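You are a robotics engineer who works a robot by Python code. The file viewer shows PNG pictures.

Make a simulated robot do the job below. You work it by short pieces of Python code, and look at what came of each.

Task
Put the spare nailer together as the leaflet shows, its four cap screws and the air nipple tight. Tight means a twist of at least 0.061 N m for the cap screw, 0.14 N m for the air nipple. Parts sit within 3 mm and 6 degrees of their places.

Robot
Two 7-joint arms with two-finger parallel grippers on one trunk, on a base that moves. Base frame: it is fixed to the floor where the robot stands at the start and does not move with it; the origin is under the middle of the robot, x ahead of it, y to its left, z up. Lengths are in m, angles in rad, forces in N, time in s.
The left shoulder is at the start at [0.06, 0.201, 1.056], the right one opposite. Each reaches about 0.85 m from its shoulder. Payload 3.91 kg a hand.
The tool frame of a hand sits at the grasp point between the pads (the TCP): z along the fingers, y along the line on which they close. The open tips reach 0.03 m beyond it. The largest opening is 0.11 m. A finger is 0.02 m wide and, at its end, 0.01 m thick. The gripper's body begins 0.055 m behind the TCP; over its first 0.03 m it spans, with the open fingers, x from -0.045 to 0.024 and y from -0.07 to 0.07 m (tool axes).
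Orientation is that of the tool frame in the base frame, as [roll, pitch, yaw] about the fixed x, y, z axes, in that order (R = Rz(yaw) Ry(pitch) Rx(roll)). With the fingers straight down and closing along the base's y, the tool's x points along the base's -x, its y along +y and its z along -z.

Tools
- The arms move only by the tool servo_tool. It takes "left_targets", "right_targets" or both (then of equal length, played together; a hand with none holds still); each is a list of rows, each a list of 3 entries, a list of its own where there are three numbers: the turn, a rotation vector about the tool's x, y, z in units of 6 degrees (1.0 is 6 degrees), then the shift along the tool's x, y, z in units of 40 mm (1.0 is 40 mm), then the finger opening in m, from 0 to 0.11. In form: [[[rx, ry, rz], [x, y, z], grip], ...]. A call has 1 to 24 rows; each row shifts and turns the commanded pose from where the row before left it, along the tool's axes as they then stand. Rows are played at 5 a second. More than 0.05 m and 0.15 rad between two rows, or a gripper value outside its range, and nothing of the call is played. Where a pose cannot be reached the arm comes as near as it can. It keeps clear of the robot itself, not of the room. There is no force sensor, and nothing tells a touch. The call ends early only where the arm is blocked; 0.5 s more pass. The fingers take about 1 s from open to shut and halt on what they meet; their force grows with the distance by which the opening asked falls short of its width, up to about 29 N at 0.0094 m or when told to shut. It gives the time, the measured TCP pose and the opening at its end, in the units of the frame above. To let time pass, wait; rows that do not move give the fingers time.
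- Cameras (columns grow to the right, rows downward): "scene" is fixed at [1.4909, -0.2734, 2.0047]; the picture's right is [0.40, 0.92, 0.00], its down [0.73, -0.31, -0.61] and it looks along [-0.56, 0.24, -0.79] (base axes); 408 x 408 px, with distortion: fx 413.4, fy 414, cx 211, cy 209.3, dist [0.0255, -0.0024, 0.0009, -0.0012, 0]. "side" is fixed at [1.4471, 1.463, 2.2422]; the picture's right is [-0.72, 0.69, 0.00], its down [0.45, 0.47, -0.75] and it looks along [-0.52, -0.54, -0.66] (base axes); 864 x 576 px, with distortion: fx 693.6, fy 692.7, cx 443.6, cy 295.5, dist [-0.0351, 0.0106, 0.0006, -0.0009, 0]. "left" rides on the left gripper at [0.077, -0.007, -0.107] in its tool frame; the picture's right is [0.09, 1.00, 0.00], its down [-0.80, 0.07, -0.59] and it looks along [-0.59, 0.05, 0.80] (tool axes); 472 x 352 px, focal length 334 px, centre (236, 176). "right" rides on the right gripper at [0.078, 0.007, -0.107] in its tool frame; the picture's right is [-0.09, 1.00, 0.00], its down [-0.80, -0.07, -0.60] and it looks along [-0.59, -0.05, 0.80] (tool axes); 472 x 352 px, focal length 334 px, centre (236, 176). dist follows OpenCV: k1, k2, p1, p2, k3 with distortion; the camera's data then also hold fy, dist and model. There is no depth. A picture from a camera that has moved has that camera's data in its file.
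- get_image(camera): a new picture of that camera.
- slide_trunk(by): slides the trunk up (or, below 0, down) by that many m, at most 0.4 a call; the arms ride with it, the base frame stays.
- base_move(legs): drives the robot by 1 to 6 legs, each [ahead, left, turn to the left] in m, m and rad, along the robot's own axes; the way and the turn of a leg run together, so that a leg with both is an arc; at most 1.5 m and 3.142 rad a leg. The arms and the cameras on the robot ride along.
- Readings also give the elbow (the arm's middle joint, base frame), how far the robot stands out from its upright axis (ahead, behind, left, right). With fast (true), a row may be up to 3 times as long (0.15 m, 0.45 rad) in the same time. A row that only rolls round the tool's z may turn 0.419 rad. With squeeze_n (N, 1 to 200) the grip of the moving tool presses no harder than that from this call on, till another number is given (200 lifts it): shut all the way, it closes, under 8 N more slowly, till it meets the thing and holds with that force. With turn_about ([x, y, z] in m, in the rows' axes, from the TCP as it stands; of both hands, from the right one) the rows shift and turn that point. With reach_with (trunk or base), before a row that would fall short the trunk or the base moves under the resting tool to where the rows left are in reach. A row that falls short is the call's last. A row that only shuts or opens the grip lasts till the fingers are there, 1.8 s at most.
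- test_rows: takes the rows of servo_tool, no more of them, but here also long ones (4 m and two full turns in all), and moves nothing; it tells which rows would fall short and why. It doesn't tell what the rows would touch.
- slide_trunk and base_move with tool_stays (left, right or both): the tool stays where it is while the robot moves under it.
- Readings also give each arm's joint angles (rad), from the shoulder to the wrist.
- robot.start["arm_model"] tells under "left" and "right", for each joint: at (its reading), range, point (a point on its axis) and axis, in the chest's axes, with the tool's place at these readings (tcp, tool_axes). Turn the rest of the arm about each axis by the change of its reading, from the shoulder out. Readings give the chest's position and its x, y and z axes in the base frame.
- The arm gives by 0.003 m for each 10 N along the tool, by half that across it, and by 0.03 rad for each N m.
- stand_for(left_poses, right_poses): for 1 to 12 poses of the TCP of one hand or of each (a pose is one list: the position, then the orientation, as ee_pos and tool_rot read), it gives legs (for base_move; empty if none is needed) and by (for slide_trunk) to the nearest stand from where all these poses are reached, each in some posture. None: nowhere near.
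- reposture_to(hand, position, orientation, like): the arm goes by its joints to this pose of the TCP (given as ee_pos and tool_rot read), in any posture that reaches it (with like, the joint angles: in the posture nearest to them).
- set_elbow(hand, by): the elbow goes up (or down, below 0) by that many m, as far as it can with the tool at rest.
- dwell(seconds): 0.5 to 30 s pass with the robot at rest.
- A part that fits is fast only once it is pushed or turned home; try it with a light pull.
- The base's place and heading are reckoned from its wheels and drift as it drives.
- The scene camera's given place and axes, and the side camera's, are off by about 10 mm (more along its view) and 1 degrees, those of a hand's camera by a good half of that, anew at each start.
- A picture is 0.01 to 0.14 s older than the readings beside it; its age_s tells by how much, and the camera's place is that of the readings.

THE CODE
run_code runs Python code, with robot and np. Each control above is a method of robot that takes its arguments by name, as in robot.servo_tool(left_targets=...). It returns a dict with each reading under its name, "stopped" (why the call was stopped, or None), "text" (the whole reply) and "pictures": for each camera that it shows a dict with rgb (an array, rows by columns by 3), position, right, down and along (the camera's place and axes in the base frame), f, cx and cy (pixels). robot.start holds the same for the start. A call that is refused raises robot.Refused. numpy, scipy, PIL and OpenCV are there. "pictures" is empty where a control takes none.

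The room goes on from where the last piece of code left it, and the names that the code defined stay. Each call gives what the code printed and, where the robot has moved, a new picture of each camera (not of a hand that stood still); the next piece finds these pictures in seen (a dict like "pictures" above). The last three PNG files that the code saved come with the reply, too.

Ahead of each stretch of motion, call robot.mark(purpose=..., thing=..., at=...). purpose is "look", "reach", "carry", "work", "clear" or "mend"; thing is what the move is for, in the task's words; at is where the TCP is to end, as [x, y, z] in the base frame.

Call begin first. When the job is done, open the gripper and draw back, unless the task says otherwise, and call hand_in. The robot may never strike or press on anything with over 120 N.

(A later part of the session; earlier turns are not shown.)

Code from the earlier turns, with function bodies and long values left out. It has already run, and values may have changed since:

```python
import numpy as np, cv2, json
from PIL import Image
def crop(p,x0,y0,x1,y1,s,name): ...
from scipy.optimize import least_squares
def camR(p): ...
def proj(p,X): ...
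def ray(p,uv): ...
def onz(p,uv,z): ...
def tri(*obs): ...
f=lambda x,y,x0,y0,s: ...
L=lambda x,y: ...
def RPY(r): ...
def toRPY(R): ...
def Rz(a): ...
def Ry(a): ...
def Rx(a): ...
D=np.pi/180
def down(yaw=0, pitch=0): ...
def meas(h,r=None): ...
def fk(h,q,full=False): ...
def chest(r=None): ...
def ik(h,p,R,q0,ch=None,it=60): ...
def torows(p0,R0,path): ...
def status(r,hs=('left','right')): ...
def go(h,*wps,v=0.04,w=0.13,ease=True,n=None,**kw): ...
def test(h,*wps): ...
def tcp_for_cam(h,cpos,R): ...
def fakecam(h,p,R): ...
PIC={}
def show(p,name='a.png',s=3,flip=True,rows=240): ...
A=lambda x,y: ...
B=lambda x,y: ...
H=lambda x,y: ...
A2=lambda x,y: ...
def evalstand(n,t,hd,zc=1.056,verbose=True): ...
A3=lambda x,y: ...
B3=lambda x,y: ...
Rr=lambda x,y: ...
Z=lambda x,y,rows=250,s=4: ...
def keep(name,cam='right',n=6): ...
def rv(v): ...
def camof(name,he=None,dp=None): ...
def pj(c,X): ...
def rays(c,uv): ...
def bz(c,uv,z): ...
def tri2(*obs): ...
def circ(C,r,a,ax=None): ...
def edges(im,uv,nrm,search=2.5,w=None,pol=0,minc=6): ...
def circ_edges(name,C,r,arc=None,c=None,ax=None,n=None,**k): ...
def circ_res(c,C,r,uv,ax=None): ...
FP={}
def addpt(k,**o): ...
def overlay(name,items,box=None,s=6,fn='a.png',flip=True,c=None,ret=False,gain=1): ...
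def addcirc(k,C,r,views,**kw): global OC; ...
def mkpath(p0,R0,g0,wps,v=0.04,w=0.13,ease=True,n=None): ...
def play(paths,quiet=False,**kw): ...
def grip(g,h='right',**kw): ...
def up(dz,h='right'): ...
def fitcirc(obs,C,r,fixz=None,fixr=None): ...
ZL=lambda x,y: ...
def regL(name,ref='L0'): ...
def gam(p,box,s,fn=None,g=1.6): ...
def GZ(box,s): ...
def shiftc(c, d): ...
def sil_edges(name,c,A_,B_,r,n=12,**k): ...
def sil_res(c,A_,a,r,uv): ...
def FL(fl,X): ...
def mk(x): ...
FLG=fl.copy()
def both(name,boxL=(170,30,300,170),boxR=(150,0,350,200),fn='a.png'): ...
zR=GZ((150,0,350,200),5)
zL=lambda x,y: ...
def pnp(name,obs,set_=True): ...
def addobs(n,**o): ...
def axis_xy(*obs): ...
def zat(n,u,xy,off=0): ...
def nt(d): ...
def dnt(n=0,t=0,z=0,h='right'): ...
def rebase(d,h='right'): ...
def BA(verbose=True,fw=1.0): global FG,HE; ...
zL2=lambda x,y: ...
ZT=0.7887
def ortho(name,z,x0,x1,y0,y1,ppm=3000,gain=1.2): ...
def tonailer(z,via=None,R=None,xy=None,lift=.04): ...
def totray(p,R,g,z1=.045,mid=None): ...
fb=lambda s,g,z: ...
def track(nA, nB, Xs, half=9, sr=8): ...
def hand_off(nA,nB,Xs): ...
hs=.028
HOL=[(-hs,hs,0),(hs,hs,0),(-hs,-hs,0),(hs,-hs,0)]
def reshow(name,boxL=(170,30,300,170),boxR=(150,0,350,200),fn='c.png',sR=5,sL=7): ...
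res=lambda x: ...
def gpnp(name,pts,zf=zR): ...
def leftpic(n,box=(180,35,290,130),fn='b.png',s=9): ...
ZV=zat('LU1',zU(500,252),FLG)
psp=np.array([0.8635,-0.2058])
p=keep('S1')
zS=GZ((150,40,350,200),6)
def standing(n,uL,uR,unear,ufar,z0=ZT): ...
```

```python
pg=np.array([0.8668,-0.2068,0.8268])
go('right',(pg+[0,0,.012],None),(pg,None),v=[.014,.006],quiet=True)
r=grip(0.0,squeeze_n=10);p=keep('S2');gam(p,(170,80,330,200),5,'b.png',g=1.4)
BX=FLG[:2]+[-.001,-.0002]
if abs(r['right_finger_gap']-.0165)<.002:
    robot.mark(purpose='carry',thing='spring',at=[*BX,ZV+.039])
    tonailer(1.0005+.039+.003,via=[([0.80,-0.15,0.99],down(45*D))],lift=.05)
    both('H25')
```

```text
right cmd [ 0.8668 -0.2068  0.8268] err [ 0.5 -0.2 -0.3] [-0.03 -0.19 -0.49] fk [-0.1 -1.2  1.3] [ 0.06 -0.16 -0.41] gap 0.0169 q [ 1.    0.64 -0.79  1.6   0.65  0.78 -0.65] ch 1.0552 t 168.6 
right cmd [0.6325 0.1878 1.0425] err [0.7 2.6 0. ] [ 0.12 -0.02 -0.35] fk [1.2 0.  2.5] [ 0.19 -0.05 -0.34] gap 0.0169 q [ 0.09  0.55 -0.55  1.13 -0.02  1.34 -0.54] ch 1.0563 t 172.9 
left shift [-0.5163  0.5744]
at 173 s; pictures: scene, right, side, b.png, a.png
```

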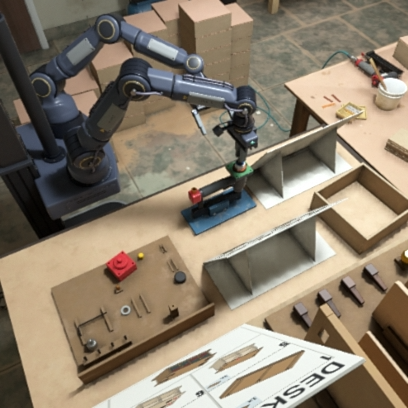

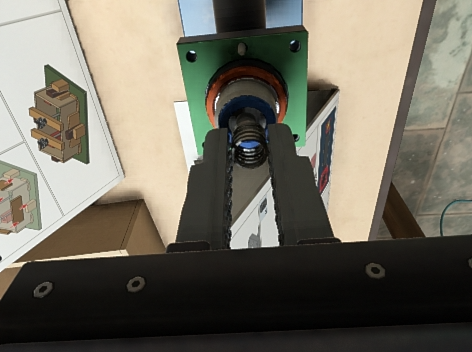

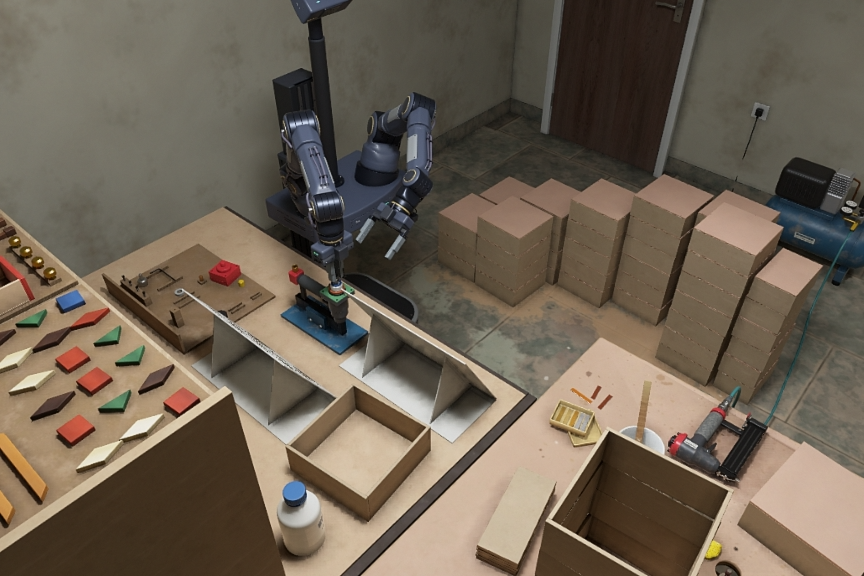

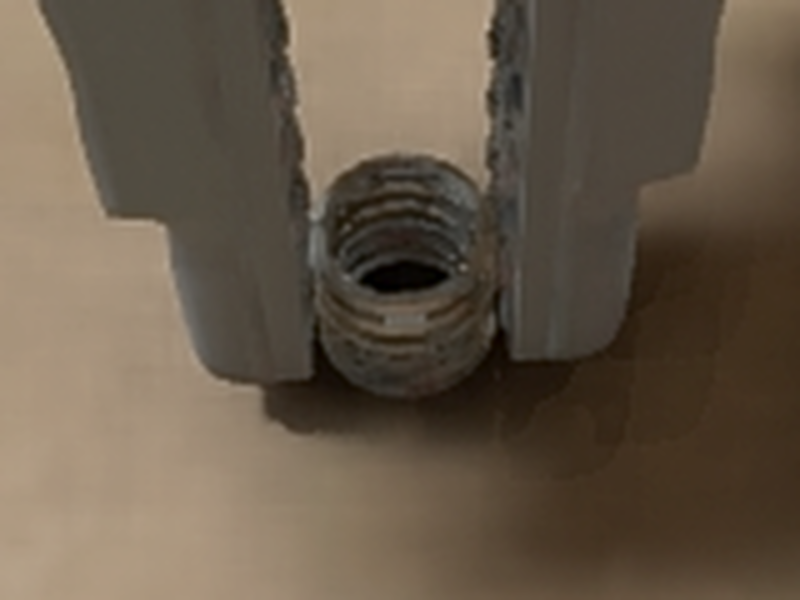

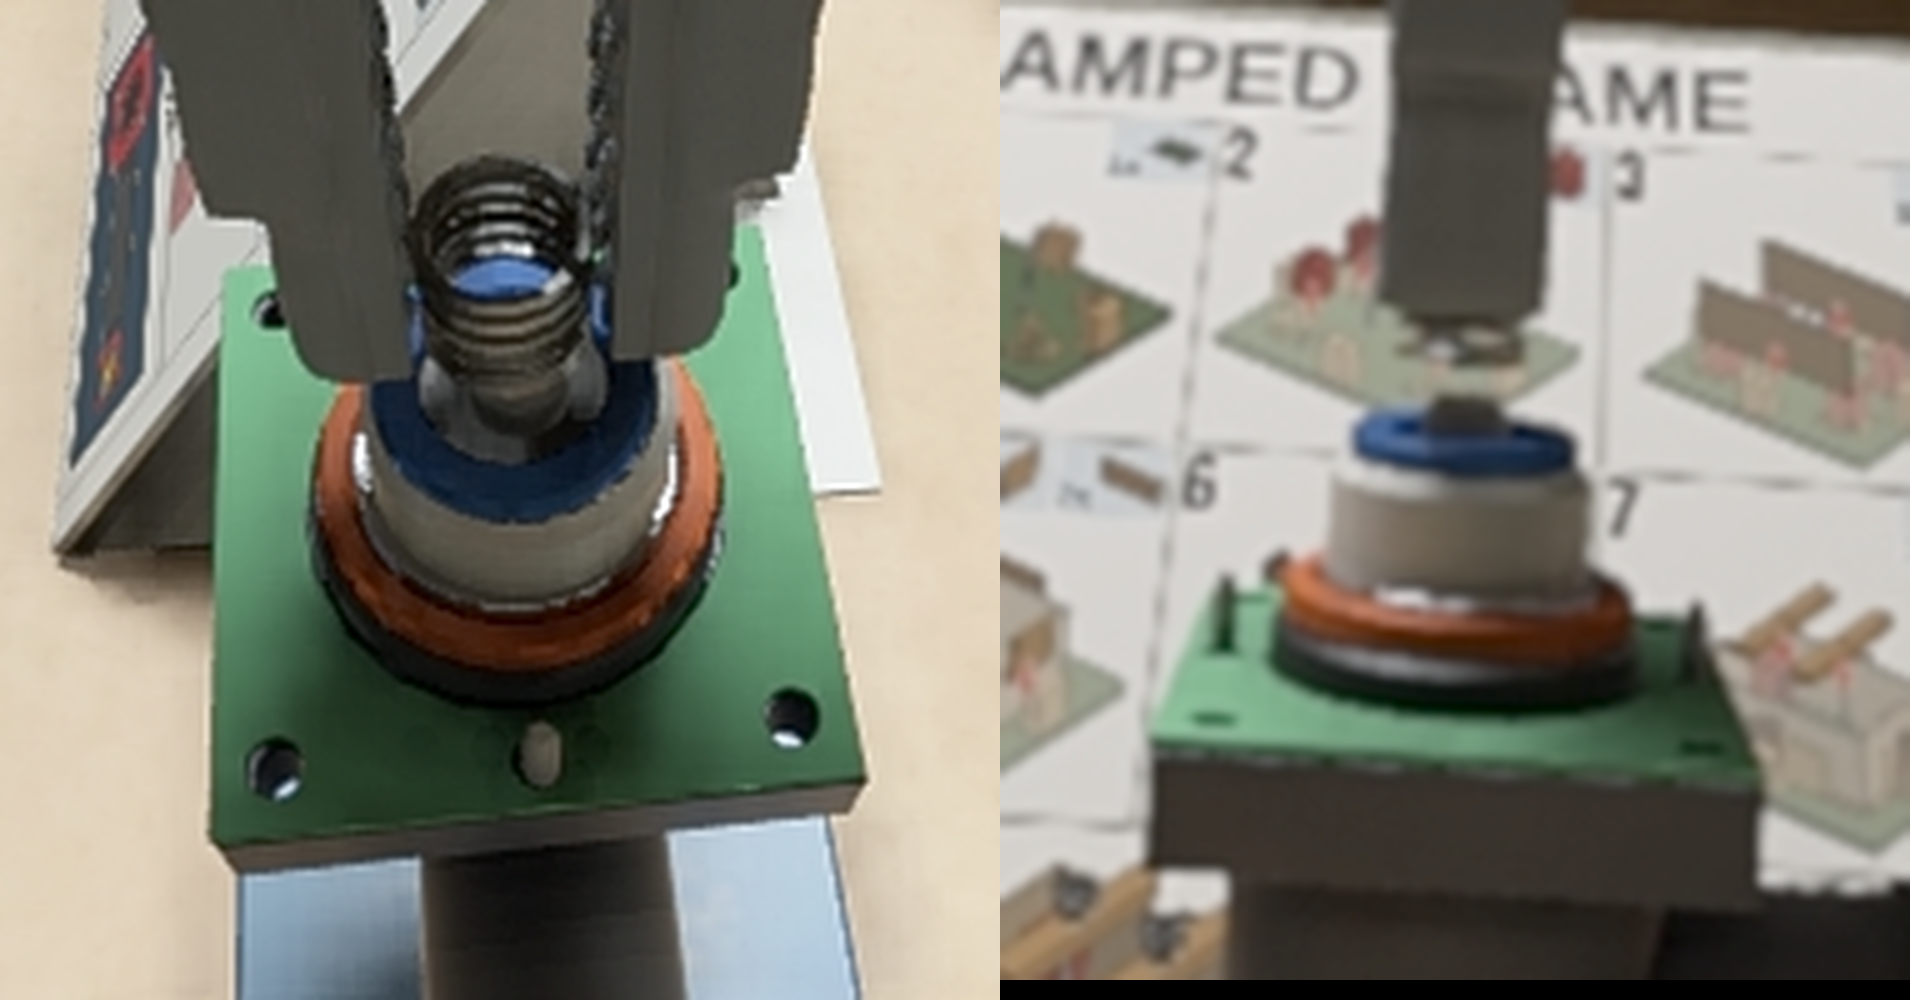

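```python
gpnp('H25',[(HOL[2],(275,767)),(HOL[3],(793,716)),((-.035,-.035,0),(210,838)),((.035,-.035,0),(868,778))])
v=axis_xy(('H25',zR(412,237),zR(591,230)),('LH25',zL(1396,345),zL(1526,351)))
o=axis_xy(('H25',zR(465,392),zR(565,388)),('LH25',zL(1428,418),zL(1503,421)));b_=axis_xy(('H25',zR(371,395),zR(659,383)),('LH25',zL(1354,435),zL(1577,447)))
zb=zat('LH25',zL(1462,366),v,-.008);print(nt(v-FLG[:2]),nt(o-FLG[:2]),nt(b_-FLG[:2]),'bottom',zb,'tips',zat('LH25',zL(1462,317),v,-.014),'blue top',zat('LH25',zL(1465,432),b_))
gam(PIC['LH25'],(215,95,260,135),22,'a.png')
```

```text
H25 hand offset mm [0.63 2.55 0.03] deg [ 0.02 -0.03  0.15] res [-0.4  0.3  0.1 -0.   0.2 -0.6 -0.   0.3]
[-0.53  1.77] [0.18 0.6 ] [0.22 0.43] bottom 1.0048648093573436 tips 1.0117612224633323 blue top 0.9950939986753102
at 173 s; pictures: a.png
```

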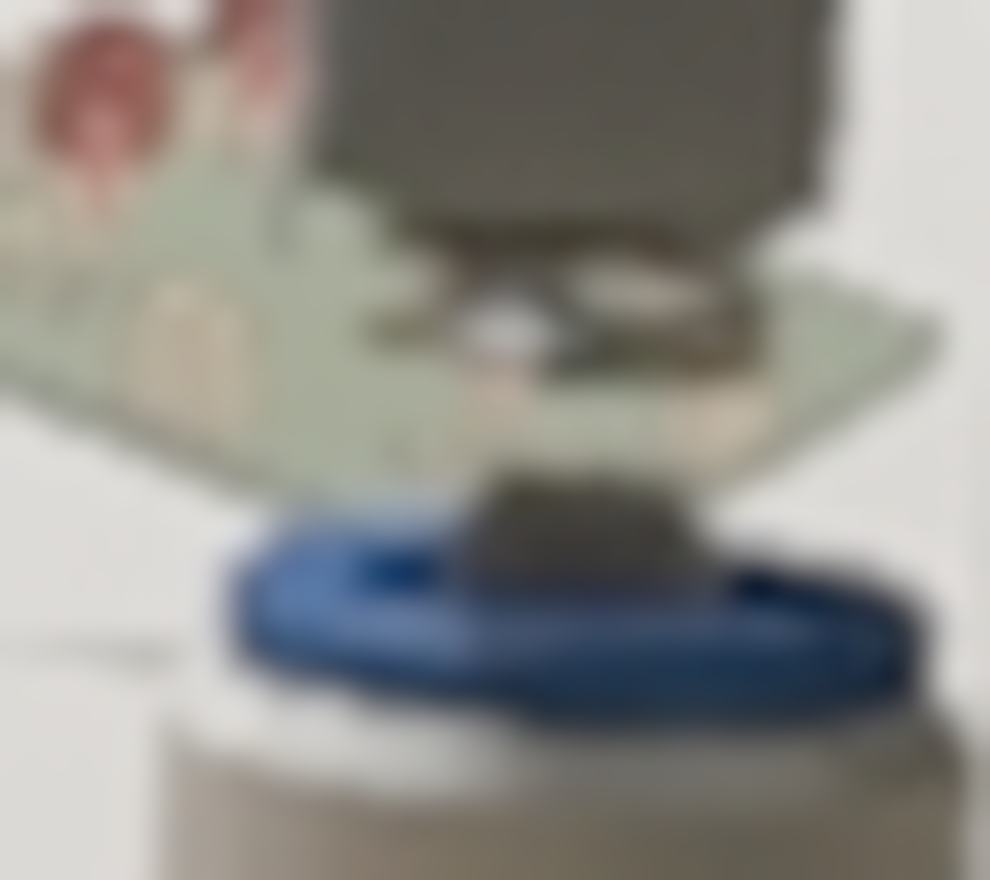

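```python
p0=dnt(.7,-1.2,0)
go('right',(p0+[0,0,-.002],None),(p0+[0,0,-.0075],None),v=[.002,.003])
both('H26')
```

```text
right cmd [0.6333 0.1867 1.035 ] err [0.3 0.8 1. ] [ 0.12 -0.02 -0.35] fk [-0.1 -0.9  2.1] [ 0.23 -0.05 -0.27] gap 0.0169 q [ 0.09  0.55 -0.55  1.15 -0.02  1.31 -0.54] ch 1.0563 t 174.1 
left shift [-0.4241  0.5718]
at 174 s; pictures: scene, right, side, a.png
```

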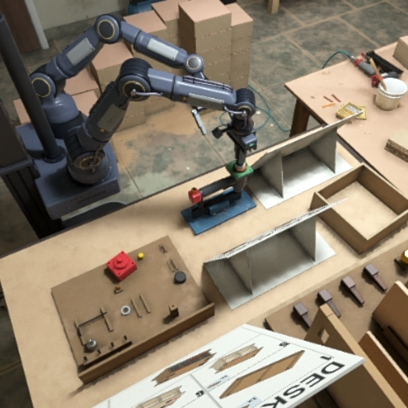

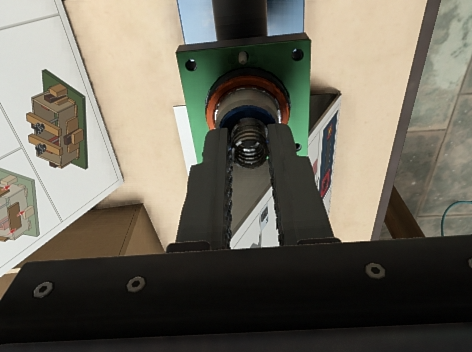

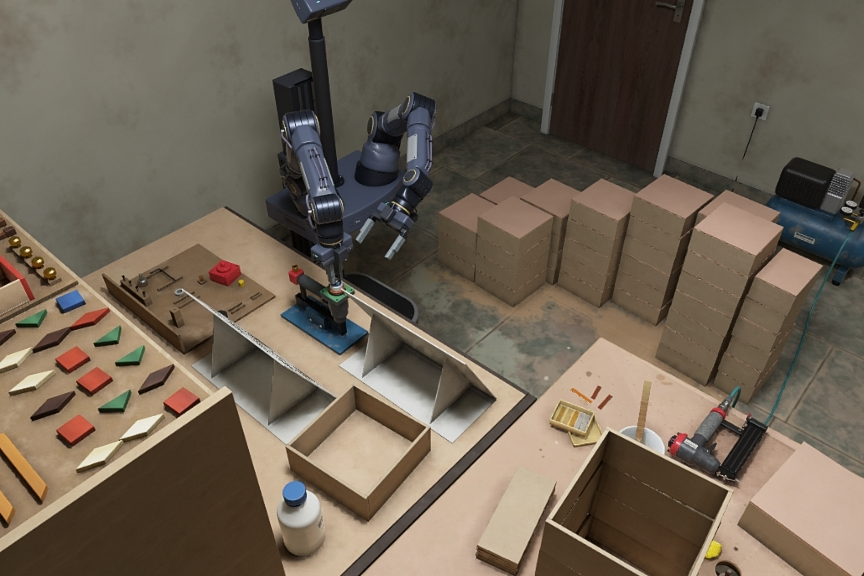

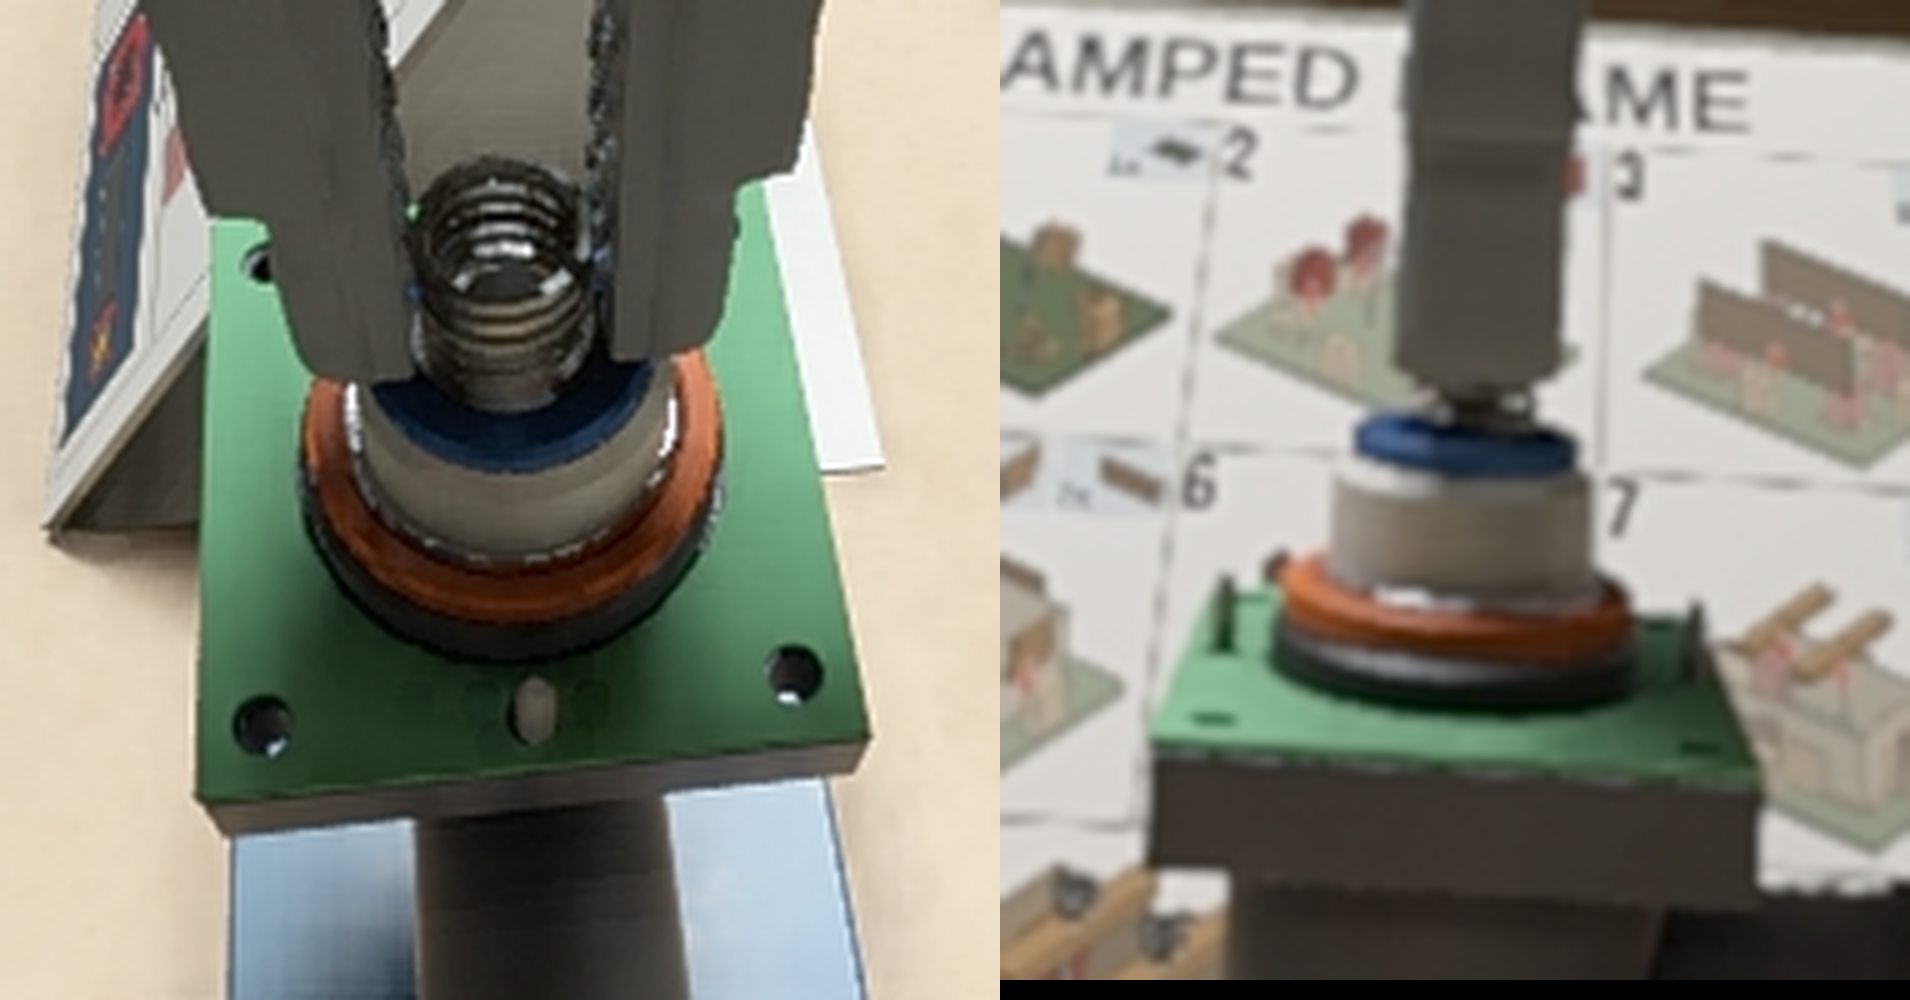

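```python
p0=dnt(.1,.8,0)
go('right',(p0+[0,0,-.001],None),(p0+[0,0,-.0062],None),v=[.001,.0025])
both('H27')
```

```text
right cmd [0.6333 0.1875 1.0288] err [0.1 2.2 1.1] [ 0.25 -0.12 -0.35] fk [-0.2  0.6  3.8] [ 0.39 -0.09 -0.23] gap 0.0169 q [ 0.1   0.56 -0.54  1.16 -0.02  1.3  -0.54] ch 1.0564 t 175.4 
left shift [-0.3301  0.404 ]
at 175 s; pictures: scene, right, side, a.png
```

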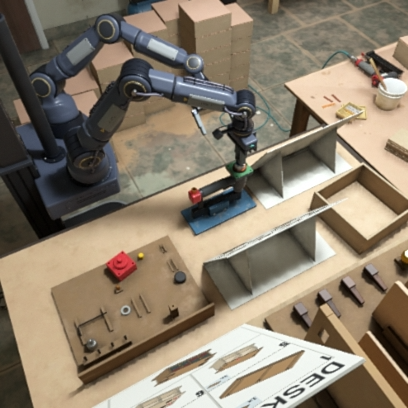

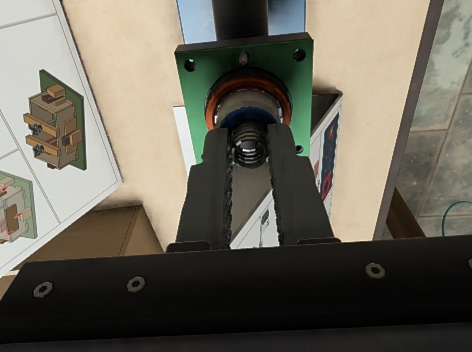

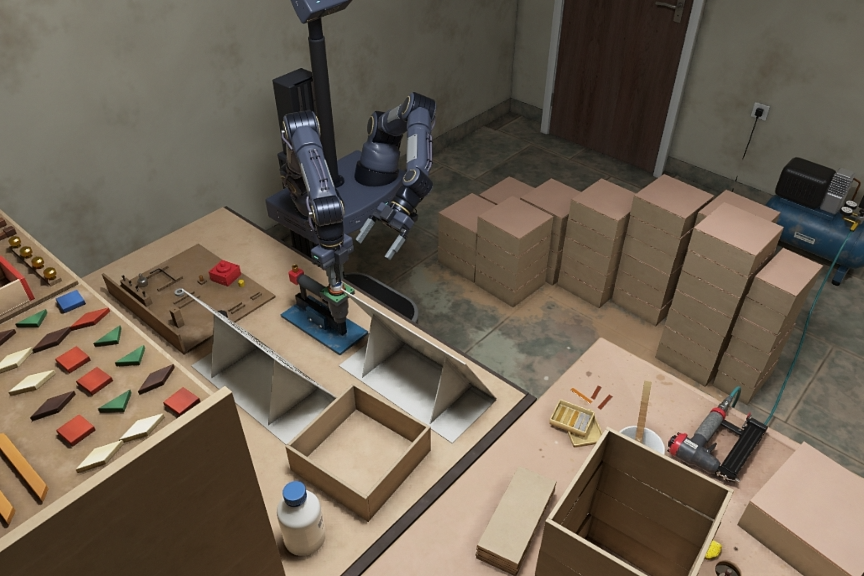

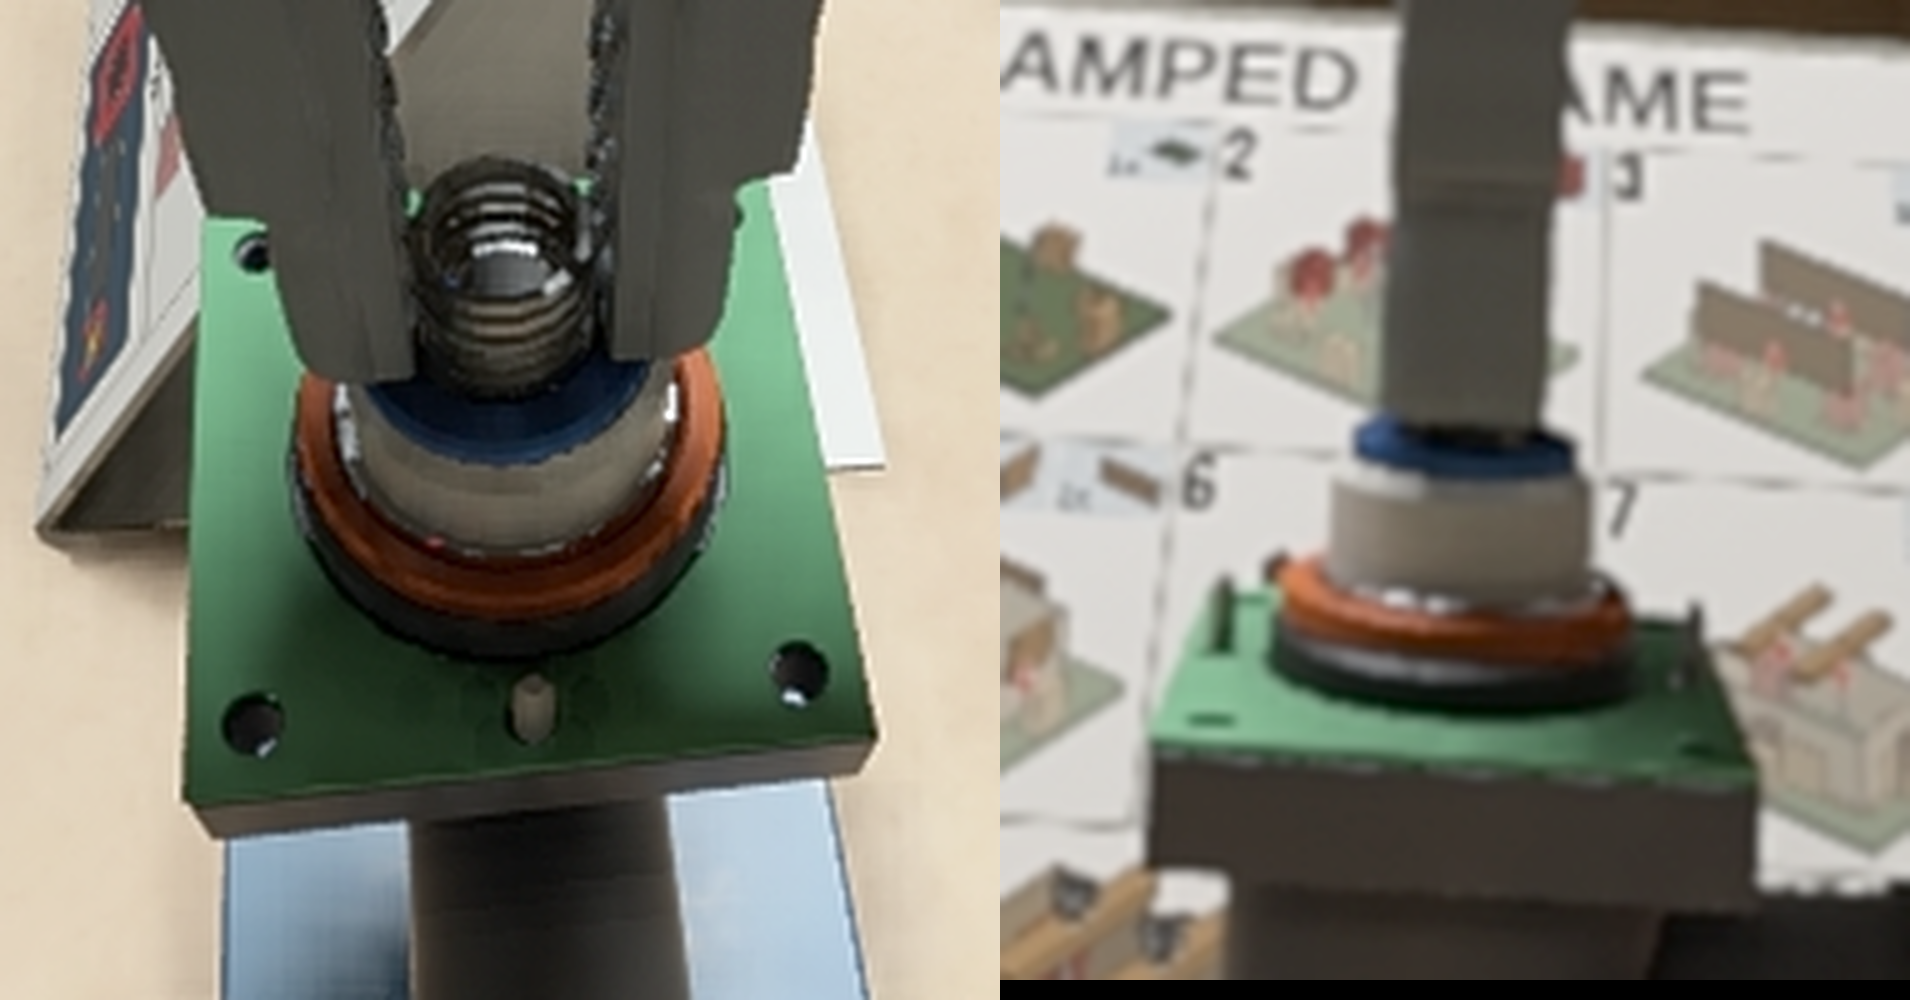

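```python
robot.mark(purpose='clear',thing='spring',at=dnt(0,0,45).tolist())
grip(0.027,quiet=True)
c=camof('T1');K=bz(c,np.array([Z(*u) for u in((864,733),(1040,645),(1144,824),(957,927))]),.8235);pcap=K.mean(0)
ycap=np.arctan2(*(K[0]+K[1]-K[2]-K[3])[[1,0]]);print(pcap,ycap/D,[np.linalg.norm(K[i]-K[i-1]) for i in range(4)])
robot.mark(purpose='reach',thing='red cap',at=[*pcap[:2],0.83])
totray([*pcap[:2],0.88],down(ycap),0.083,mid=[0.73,-0.19,1.0])
p=keep('C1');show(p,'a.png',4,rows=250)
leftpic('LC1',box=(180,35,290,140))
```

```text
[ 0.7479 -0.2899  0.8235] 21.791423181020676 [np.float64(0.05610938239325151), np.float64(0.05654212454799176), np.float64(0.056283408933189984), np.float64(0.05671213195483633)]
right cmd [ 0.7479 -0.2899  0.88  ] err [-1.1 -0.2  0.4] [ 0.22  0.15 -0.27] fk [-1.4 -0.2  1. ] [ 0.27  0.04 -0.36] gap 0.0828 q [-0.4  -0.34 -1.97  2.08 -0.5   0.62  0.04] ch 1.0561 t 180.8
at 181 s; pictures: scene, right, side, a.png, b.png
```

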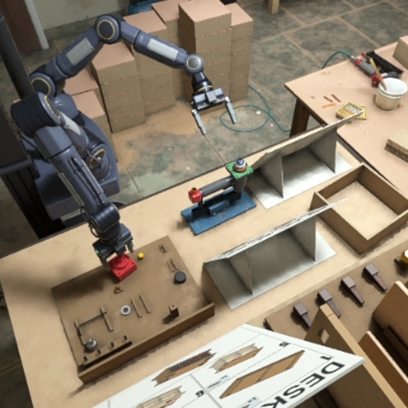

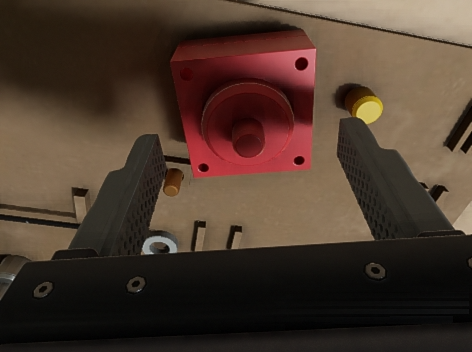

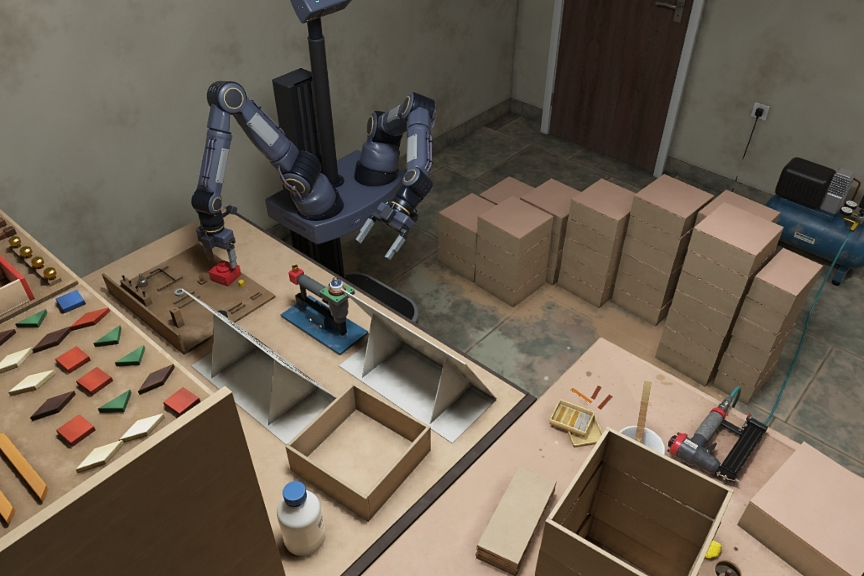

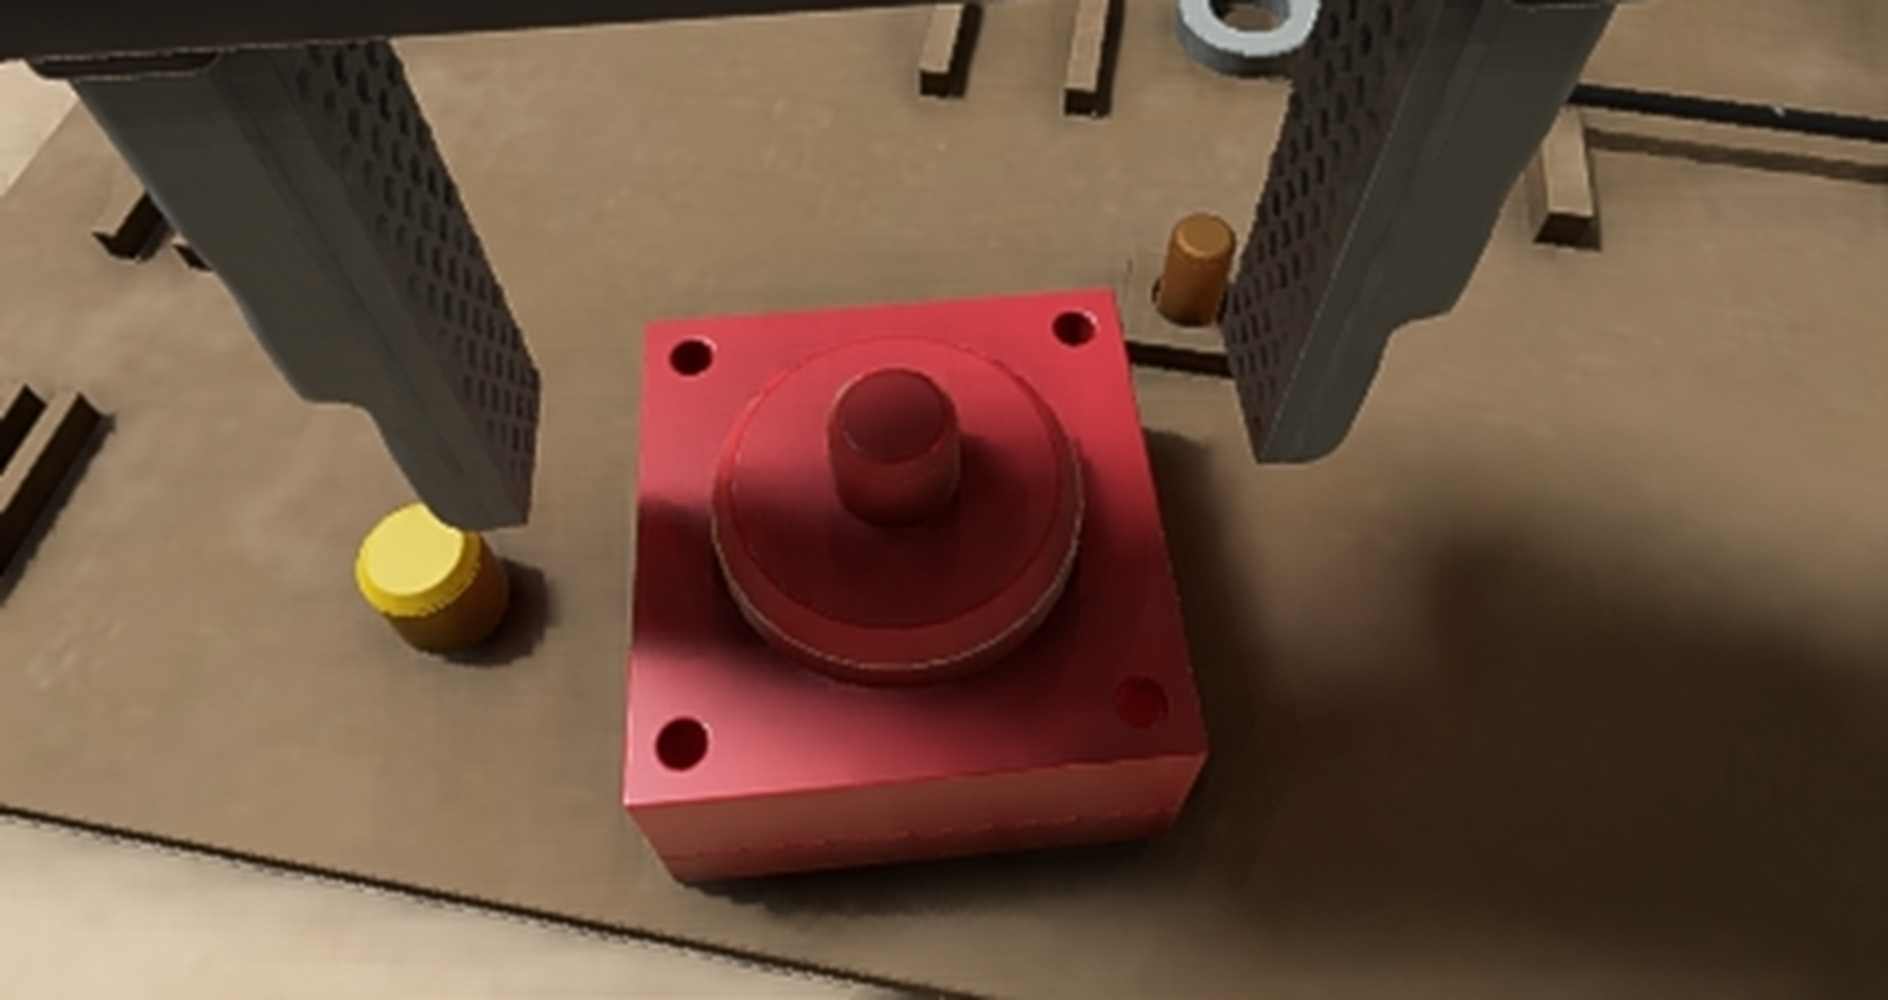

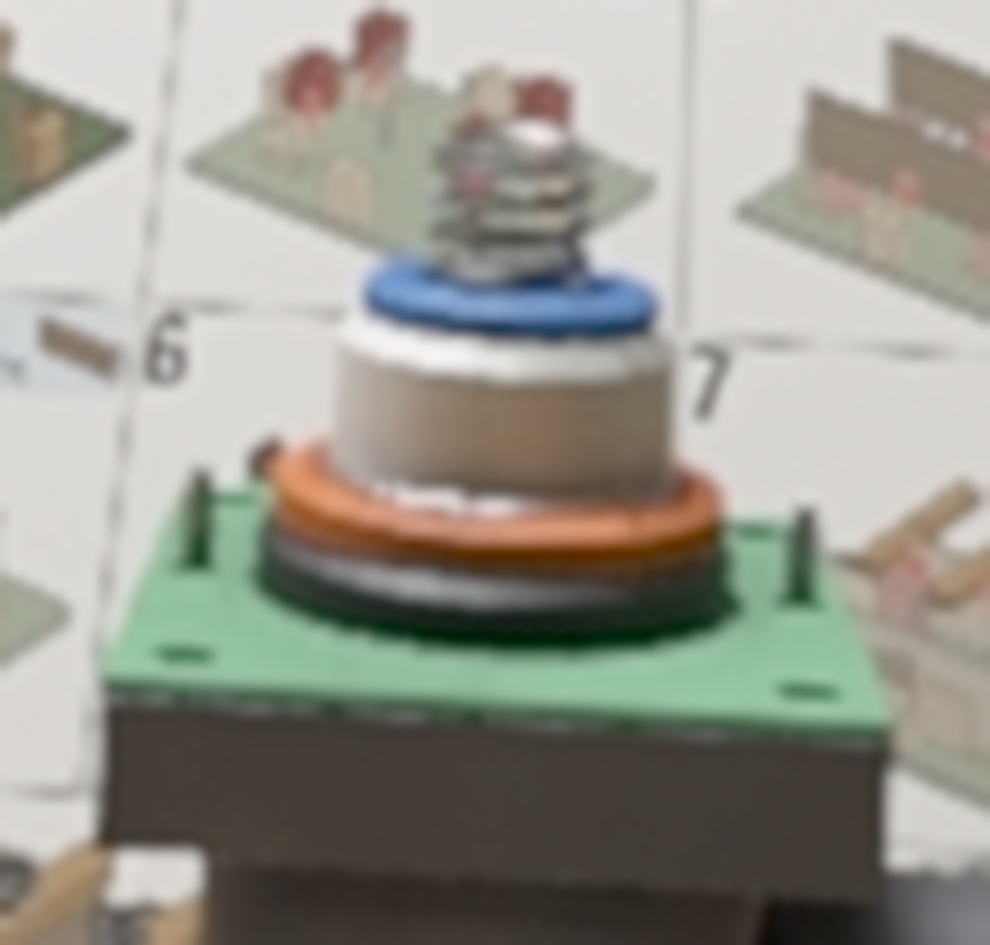

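```python
c=camof('C1');GH4=np.array([(hs,hs,0),(hs,-hs,0),(-hs,hs,0),(-hs,-hs,0)])
ug=np.array([Z(*u) for u in((691,357),(1074,328),(682,744),(1141,701))])
s=least_squares(lambda x:(pj(c,GH4@Rz(x[3]).T+x[:3])-ug).ravel(),[*pcap,ycap],x_scale=[1e-3]*3+[.01]);x=s.x;print(x,x[3]/D,s.fun.round(2))
ft=x[:3]+Rz(x[3])@[-.035,.035,0];print('foot z',zat('C1',np.array(Z(679,882)),ft),'boss',zat('C1',np.array(Z(893,485)),x),'stub',zat('C1',np.array(Z(893,414)),x))
pg=np.array([x[0],x[1],0.833]);Rg=down(x[3])
go('right',(pg+[0,0,.02],Rg),(pg,Rg),v=[.02,.01],quiet=True)
r=grip(0.0,squeeze_n=25);p=keep('C2');show(p,'a.png',3,rows=250)
```

```text
[ 0.7473 -0.2901  0.8264  0.3763] 21.56047895189626 [ 0.12  0.29  0.26 -0.06 -0.27  0.09 -0.05 -0.29]
foot z 0.7863452499424782 boss 0.8349657184125503 stub 0.8527802118094439
right cmd [ 0.7473 -0.2901  0.833 ] err [-0.2  2.4 -1. ] [ 0.01  0.07 -0.16] fk [-1.6  1.6  0.2] [ 0.18  0.12 -0.14] gap 0.0699 q [-0.64 -0.46 -2.2   2.09 -0.71  0.51  0.22] ch 1.0561 t 183.3
at 183 s; pictures: scene, right, side, a.png
```

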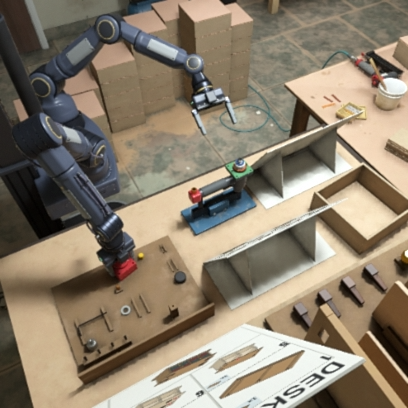

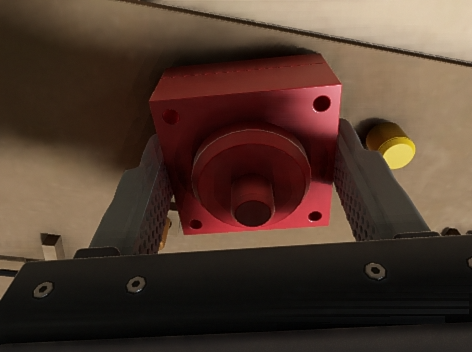

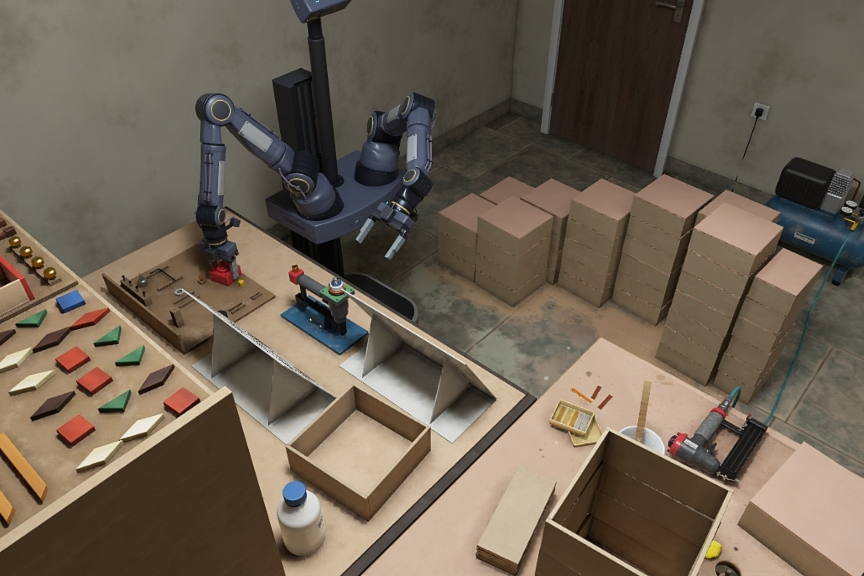

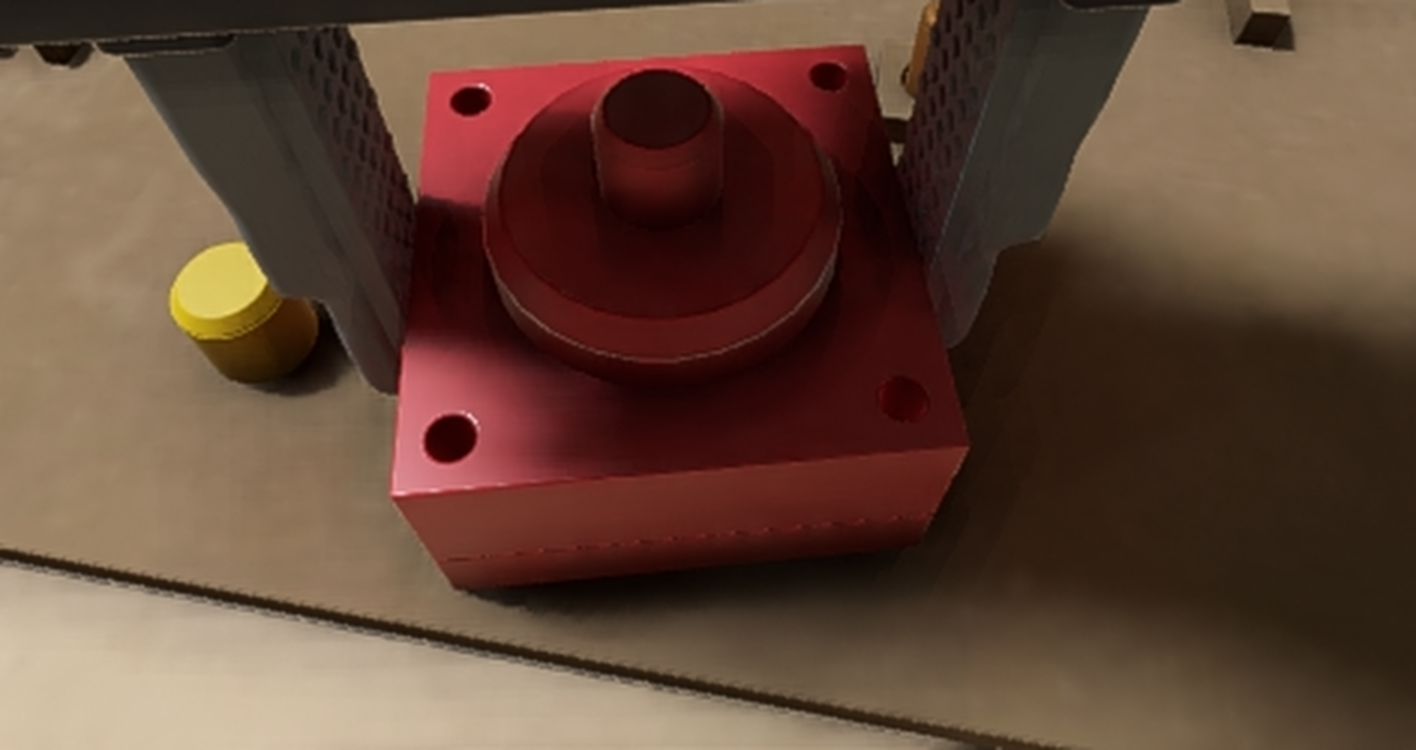

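```python
import inspect
a=keep('r0'); b=keep('l0','left'); s=robot.get_image(camera='side')['pictures']['side']; sc=robot.get_image(camera='scene')['pictures']['scene']
A=cv2.resize(np.ascontiguousarray(a['rgb'][::-1,::-1]),None,fx=2,fy=2,interpolation=cv2.INTER_LANCZOS4)
B=cv2.resize(np.ascontiguousarray(b['rgb'][::-1,::-1]),None,fx=2,fy=2,interpolation=cv2.INTER_LANCZOS4)
Image.fromarray(np.hstack([A,B])).save('a.png')
Image.fromarray(cv2.resize(s['rgb'],None,fx=2,fy=2,interpolation=cv2.INTER_LANCZOS4)).save('b.png')
Image.fromarray(cv2.resize(sc['rgb'],None,fx=3,fy=3,interpolation=cv2.INTER_LANCZOS4)).save('c.png')
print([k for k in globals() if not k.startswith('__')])
print(list(PIC))
```

```text
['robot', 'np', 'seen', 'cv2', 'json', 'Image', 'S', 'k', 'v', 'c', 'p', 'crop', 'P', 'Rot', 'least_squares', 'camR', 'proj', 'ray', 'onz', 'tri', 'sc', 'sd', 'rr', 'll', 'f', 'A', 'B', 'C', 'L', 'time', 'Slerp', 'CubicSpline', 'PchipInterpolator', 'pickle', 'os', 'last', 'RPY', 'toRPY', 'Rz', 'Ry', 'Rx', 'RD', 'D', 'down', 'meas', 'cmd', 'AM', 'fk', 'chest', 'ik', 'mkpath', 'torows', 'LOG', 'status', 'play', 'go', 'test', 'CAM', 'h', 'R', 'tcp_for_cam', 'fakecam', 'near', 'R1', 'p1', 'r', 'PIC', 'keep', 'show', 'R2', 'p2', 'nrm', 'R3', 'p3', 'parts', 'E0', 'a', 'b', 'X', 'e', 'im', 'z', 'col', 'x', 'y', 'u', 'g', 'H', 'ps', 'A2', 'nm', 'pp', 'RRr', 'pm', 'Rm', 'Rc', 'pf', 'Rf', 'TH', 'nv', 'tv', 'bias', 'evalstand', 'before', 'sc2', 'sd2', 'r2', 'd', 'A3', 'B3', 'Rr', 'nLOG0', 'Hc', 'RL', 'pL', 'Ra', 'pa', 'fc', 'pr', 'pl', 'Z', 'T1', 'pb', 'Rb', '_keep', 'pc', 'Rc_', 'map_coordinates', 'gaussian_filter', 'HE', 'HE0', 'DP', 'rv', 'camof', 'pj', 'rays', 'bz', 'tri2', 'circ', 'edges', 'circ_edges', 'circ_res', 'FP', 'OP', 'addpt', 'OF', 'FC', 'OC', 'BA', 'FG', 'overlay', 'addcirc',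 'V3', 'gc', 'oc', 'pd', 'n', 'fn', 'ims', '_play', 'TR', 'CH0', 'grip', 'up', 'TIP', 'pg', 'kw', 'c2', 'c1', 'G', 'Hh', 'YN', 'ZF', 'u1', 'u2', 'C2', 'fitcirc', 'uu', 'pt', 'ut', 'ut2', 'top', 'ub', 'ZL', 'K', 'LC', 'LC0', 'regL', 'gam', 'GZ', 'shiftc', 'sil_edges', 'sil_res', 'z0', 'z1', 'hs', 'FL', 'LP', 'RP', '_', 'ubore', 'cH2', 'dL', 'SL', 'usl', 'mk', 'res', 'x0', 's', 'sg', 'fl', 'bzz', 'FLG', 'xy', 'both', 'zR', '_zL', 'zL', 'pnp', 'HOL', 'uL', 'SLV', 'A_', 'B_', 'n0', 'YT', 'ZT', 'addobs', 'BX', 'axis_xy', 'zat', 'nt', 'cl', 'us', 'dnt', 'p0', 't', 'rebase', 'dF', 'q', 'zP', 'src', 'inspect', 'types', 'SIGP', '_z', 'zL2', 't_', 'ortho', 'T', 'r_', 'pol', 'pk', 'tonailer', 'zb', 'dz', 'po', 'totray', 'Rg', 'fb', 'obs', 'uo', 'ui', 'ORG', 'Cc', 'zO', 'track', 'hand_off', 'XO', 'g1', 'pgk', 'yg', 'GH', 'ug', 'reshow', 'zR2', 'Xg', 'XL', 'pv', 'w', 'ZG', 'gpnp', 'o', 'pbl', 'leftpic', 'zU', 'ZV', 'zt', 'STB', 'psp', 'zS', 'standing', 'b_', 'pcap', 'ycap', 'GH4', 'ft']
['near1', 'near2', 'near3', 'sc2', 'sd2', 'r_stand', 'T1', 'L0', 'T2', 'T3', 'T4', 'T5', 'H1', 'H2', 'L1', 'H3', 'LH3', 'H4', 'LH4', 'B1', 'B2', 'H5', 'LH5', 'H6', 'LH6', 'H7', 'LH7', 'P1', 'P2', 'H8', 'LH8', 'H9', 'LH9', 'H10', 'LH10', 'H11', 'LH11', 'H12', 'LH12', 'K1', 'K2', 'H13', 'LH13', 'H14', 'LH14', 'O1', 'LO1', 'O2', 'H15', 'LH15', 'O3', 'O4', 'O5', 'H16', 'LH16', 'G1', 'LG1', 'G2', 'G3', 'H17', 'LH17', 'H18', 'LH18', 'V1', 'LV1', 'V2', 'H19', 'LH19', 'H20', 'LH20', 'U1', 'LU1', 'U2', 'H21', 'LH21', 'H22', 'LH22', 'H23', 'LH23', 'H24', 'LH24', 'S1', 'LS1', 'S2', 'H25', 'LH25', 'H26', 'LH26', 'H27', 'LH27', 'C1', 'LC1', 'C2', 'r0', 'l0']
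at 183 s; pictures: a.png, b.png, c.png
```

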